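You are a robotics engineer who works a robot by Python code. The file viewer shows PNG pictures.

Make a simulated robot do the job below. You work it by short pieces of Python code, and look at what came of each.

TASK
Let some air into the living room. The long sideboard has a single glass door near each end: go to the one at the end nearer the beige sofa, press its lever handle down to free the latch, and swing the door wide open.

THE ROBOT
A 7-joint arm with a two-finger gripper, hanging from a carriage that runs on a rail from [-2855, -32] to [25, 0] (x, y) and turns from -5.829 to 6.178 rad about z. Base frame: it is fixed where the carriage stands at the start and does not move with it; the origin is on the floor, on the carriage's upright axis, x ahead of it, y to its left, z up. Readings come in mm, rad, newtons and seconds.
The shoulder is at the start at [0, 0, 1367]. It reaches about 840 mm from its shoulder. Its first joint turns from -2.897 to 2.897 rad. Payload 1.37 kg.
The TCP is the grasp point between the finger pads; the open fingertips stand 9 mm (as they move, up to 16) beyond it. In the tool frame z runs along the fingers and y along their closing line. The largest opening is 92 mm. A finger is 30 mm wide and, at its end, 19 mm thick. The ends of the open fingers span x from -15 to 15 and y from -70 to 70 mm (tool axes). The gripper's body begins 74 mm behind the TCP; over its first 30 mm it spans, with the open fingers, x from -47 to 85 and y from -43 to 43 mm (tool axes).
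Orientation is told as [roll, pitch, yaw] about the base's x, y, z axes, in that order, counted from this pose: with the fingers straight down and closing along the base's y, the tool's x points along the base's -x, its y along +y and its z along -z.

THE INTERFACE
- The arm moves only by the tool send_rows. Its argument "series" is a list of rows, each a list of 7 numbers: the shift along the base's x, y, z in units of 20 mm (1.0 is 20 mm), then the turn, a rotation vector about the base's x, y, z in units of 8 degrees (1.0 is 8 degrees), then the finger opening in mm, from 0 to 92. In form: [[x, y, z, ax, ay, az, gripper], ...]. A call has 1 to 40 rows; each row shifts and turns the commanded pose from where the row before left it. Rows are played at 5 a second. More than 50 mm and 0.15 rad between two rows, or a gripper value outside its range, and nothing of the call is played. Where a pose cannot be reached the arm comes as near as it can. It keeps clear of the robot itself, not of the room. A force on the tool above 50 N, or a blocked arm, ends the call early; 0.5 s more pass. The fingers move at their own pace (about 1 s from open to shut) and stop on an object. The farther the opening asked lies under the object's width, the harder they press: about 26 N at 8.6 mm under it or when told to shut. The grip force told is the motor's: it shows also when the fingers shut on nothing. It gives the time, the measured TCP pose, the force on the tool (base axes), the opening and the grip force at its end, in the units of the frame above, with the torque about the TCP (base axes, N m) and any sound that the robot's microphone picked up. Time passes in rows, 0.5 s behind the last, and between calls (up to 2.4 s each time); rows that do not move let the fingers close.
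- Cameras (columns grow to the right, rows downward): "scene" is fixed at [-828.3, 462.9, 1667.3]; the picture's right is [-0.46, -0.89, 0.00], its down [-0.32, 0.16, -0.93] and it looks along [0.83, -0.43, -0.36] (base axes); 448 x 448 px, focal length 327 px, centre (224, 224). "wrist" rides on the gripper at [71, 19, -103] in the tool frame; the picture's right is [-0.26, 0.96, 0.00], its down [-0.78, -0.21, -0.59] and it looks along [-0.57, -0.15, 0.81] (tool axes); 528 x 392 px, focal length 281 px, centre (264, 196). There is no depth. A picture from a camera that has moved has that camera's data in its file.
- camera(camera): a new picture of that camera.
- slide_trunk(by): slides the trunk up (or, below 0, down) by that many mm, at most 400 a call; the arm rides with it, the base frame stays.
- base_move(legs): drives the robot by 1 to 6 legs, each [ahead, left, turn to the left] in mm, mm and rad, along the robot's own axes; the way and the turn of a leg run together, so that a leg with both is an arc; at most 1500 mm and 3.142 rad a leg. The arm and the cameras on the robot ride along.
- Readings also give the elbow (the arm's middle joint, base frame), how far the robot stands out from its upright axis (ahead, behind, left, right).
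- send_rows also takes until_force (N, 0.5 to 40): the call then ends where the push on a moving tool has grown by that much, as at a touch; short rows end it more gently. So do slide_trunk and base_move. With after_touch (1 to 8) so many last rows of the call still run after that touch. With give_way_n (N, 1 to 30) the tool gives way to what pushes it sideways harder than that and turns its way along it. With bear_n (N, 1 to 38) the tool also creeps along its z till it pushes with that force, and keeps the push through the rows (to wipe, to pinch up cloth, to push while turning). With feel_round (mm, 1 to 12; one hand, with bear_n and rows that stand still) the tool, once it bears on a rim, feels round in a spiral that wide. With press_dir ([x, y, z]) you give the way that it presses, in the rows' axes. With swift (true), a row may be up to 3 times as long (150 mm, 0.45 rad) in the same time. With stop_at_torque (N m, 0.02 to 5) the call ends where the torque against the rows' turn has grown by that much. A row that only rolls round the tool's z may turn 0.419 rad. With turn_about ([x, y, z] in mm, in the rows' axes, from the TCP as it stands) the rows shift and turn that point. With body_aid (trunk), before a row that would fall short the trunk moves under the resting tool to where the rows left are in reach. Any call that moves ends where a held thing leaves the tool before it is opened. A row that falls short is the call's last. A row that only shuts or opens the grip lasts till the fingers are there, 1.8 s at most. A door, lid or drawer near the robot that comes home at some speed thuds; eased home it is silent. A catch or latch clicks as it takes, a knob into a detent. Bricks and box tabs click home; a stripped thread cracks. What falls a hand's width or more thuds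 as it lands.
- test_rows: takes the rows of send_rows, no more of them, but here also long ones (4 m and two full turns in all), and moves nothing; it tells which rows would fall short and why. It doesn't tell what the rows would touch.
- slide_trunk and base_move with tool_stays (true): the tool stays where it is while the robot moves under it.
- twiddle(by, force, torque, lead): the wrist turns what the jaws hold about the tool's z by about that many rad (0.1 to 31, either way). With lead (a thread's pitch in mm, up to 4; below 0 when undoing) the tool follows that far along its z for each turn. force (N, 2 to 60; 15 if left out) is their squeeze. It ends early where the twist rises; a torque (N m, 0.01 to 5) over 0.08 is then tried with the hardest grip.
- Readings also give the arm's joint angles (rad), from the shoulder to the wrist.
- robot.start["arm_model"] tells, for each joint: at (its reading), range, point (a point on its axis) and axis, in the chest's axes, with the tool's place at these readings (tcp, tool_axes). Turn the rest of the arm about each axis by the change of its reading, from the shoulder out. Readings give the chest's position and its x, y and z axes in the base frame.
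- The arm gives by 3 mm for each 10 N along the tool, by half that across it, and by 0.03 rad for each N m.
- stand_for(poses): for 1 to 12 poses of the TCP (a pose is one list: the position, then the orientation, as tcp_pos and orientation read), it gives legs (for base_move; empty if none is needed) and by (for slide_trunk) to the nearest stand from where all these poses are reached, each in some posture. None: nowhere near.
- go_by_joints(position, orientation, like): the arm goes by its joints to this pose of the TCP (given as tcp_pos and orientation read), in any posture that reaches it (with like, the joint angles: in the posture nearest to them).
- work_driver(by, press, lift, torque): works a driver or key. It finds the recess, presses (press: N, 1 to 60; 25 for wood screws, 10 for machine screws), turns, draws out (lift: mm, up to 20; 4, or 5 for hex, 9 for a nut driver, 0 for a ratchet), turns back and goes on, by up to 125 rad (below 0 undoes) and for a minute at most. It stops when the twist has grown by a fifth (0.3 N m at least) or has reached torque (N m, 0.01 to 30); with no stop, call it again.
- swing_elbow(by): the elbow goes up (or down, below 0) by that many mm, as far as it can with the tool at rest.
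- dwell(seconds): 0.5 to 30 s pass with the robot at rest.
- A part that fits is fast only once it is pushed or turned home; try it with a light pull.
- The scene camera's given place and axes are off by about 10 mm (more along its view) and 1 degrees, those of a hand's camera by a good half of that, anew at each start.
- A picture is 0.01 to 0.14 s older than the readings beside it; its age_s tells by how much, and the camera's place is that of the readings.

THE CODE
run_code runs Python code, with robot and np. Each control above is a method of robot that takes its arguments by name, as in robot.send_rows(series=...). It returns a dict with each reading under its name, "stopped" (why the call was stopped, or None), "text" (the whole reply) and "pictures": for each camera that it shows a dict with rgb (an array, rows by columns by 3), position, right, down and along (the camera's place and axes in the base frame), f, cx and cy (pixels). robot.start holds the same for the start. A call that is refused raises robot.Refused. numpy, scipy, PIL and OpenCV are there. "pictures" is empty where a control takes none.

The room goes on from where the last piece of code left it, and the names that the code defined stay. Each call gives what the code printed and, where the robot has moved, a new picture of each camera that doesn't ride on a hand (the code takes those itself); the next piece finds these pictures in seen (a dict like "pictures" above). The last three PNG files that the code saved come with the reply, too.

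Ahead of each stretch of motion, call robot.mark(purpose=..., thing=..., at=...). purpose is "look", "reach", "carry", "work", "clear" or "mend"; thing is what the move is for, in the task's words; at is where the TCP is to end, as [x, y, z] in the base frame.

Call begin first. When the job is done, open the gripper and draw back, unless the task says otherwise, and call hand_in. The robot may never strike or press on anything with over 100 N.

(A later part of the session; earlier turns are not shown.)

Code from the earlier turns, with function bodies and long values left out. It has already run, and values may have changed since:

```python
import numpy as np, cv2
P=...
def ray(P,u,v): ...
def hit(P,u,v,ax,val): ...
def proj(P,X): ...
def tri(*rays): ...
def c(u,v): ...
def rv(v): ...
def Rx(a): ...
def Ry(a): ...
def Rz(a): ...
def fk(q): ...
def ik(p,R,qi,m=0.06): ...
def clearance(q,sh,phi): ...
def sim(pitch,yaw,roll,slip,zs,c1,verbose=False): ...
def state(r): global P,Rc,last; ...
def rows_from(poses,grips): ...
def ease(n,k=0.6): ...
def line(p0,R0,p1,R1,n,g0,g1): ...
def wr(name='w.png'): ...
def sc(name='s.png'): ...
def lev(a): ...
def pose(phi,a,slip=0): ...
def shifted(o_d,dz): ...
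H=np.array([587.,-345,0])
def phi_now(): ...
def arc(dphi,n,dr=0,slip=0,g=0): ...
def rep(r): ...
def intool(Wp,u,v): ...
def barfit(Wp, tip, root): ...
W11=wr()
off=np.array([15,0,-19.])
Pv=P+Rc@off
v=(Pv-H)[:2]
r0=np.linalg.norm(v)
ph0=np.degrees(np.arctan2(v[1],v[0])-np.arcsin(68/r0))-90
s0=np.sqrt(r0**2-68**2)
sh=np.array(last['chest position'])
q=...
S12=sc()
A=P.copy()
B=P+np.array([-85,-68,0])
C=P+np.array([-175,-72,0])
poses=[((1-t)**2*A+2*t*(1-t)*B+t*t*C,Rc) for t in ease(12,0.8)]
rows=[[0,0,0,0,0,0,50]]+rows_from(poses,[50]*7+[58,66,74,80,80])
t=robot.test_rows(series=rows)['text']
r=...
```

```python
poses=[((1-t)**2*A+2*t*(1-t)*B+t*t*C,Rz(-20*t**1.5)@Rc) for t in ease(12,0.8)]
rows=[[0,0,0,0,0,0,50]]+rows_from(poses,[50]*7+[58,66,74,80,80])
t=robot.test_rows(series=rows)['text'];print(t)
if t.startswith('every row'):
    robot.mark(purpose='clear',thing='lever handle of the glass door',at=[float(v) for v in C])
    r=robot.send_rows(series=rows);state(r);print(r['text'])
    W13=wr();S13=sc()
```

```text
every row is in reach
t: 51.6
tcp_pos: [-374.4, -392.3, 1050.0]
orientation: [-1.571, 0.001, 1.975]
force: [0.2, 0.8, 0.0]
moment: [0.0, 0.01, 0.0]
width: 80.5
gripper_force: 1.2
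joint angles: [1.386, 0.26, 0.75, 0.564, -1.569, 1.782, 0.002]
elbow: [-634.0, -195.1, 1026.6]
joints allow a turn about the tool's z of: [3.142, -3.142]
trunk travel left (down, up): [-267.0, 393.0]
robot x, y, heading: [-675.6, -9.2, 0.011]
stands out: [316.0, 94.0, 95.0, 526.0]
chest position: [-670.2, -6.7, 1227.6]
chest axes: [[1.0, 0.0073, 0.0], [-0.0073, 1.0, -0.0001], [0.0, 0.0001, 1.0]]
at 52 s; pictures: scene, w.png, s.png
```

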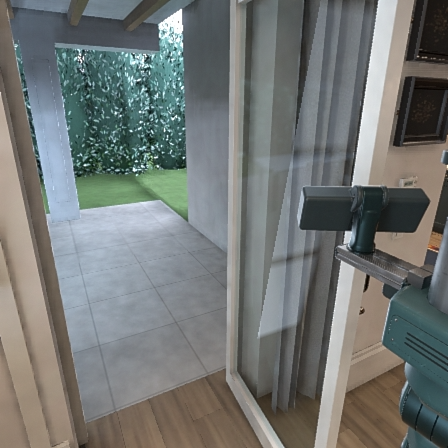

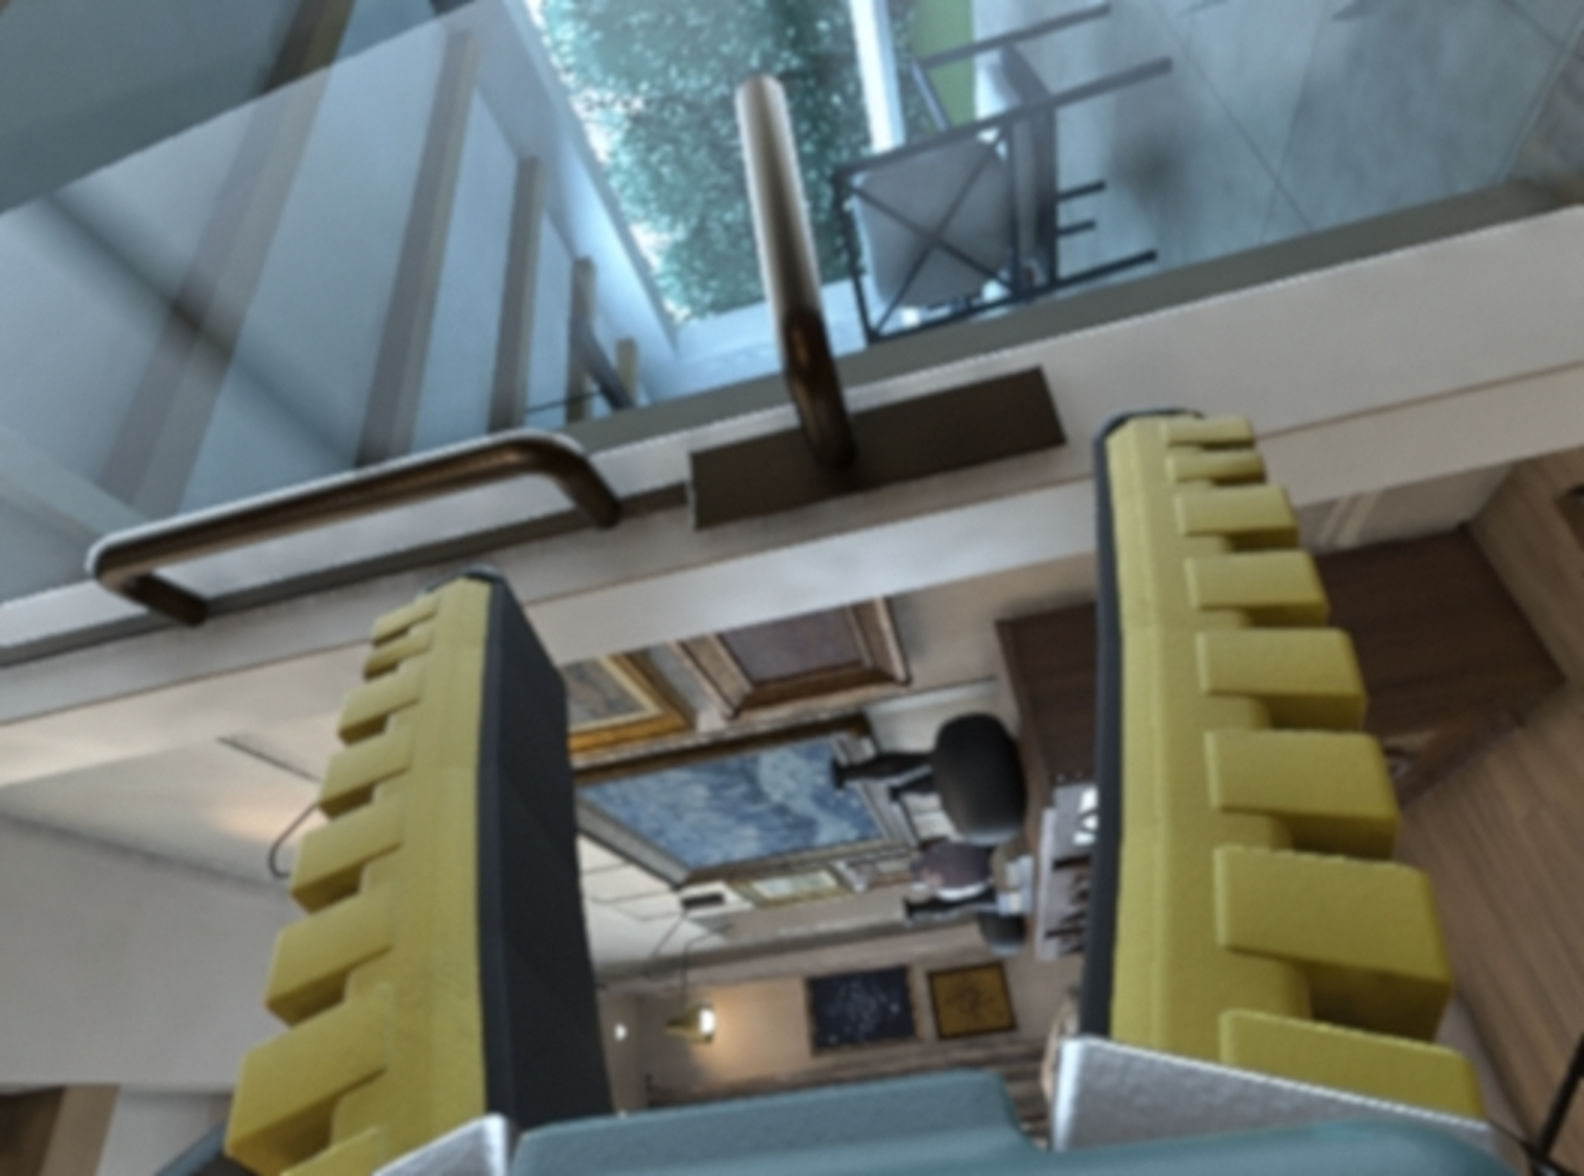

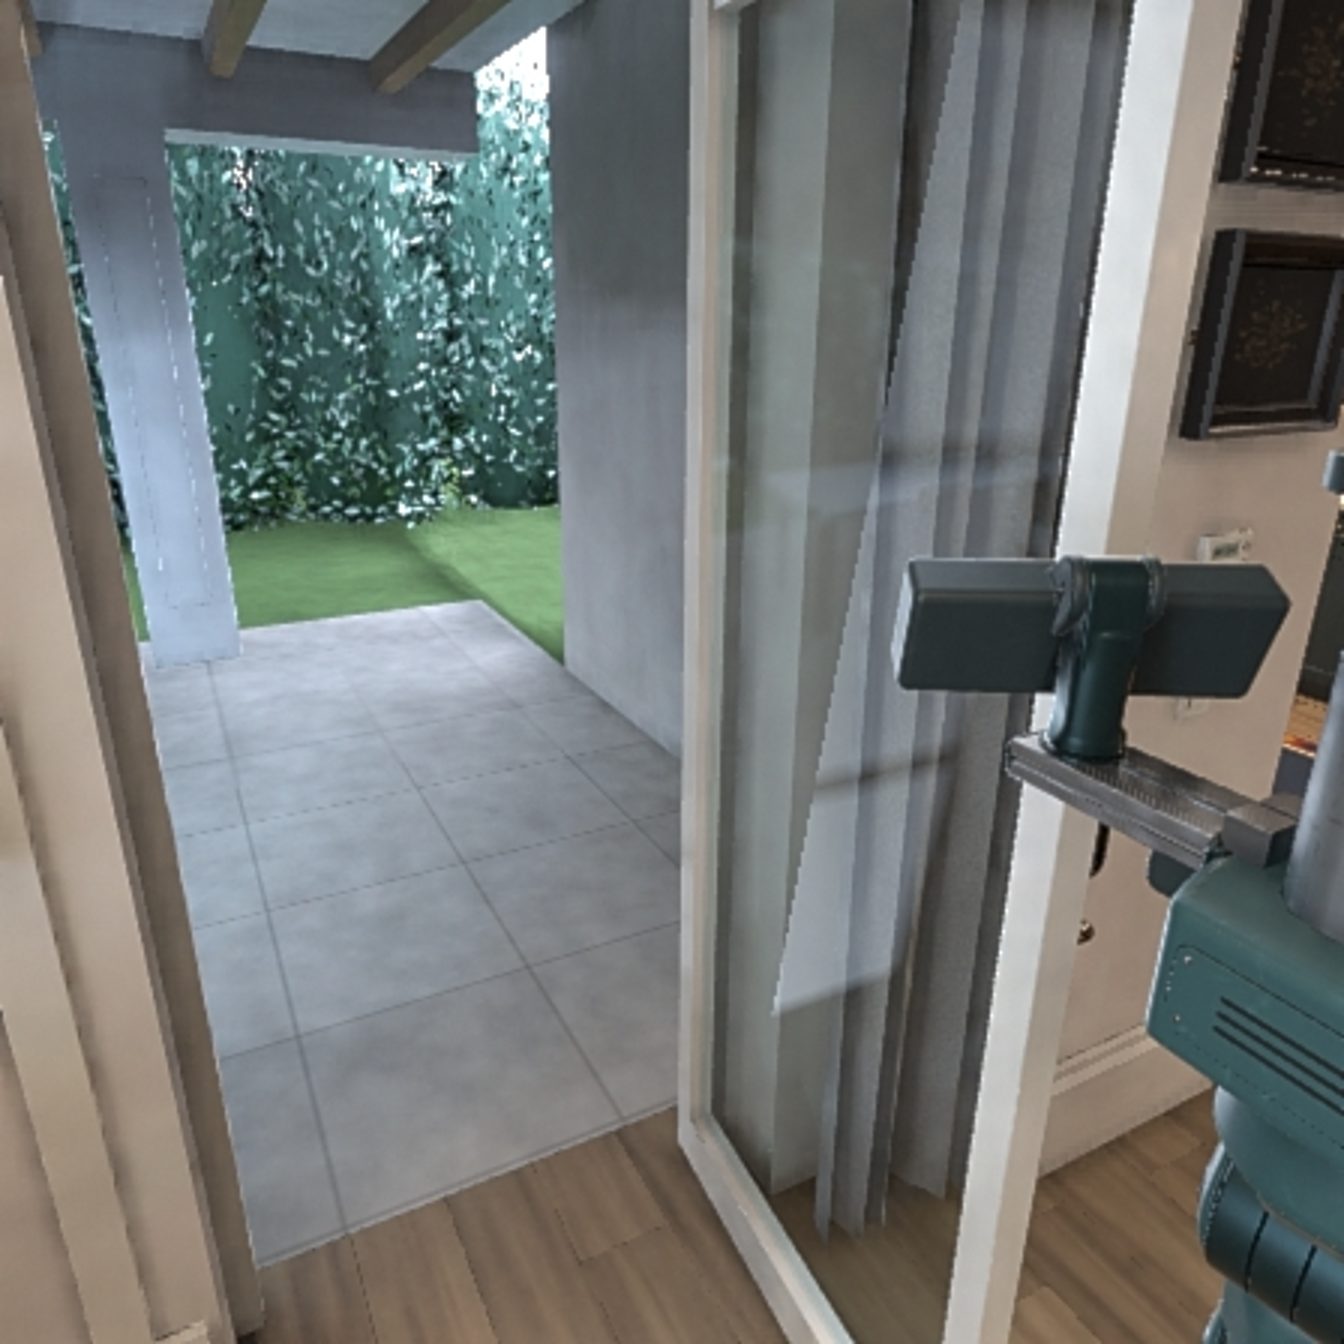

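```python
a=hit(S13,680/3,1143/3,2,0);b=hit(S13,795/3,1343/3,2,0);d=b-a
print(a,b,'door angle',np.degrees(np.arctan2(-d[0],d[1])))
print(cv2.phaseCorrelate(S12['rgb'][270:440,305:356].mean(2),S13['rgb'][270:440,305:356].mean(2)))
```

```text
[ 570.95  -274.425    0.   ] [ 105.499 -252.397    0.   ] door angle 87.29033942003949
((-0.02128558812373882, -0.005893757527587695), 1.0082486381143247)
at 52 s; pictures: none, as the robot has not moved
```

Request:
hand_in()

```text
Handed in.
```

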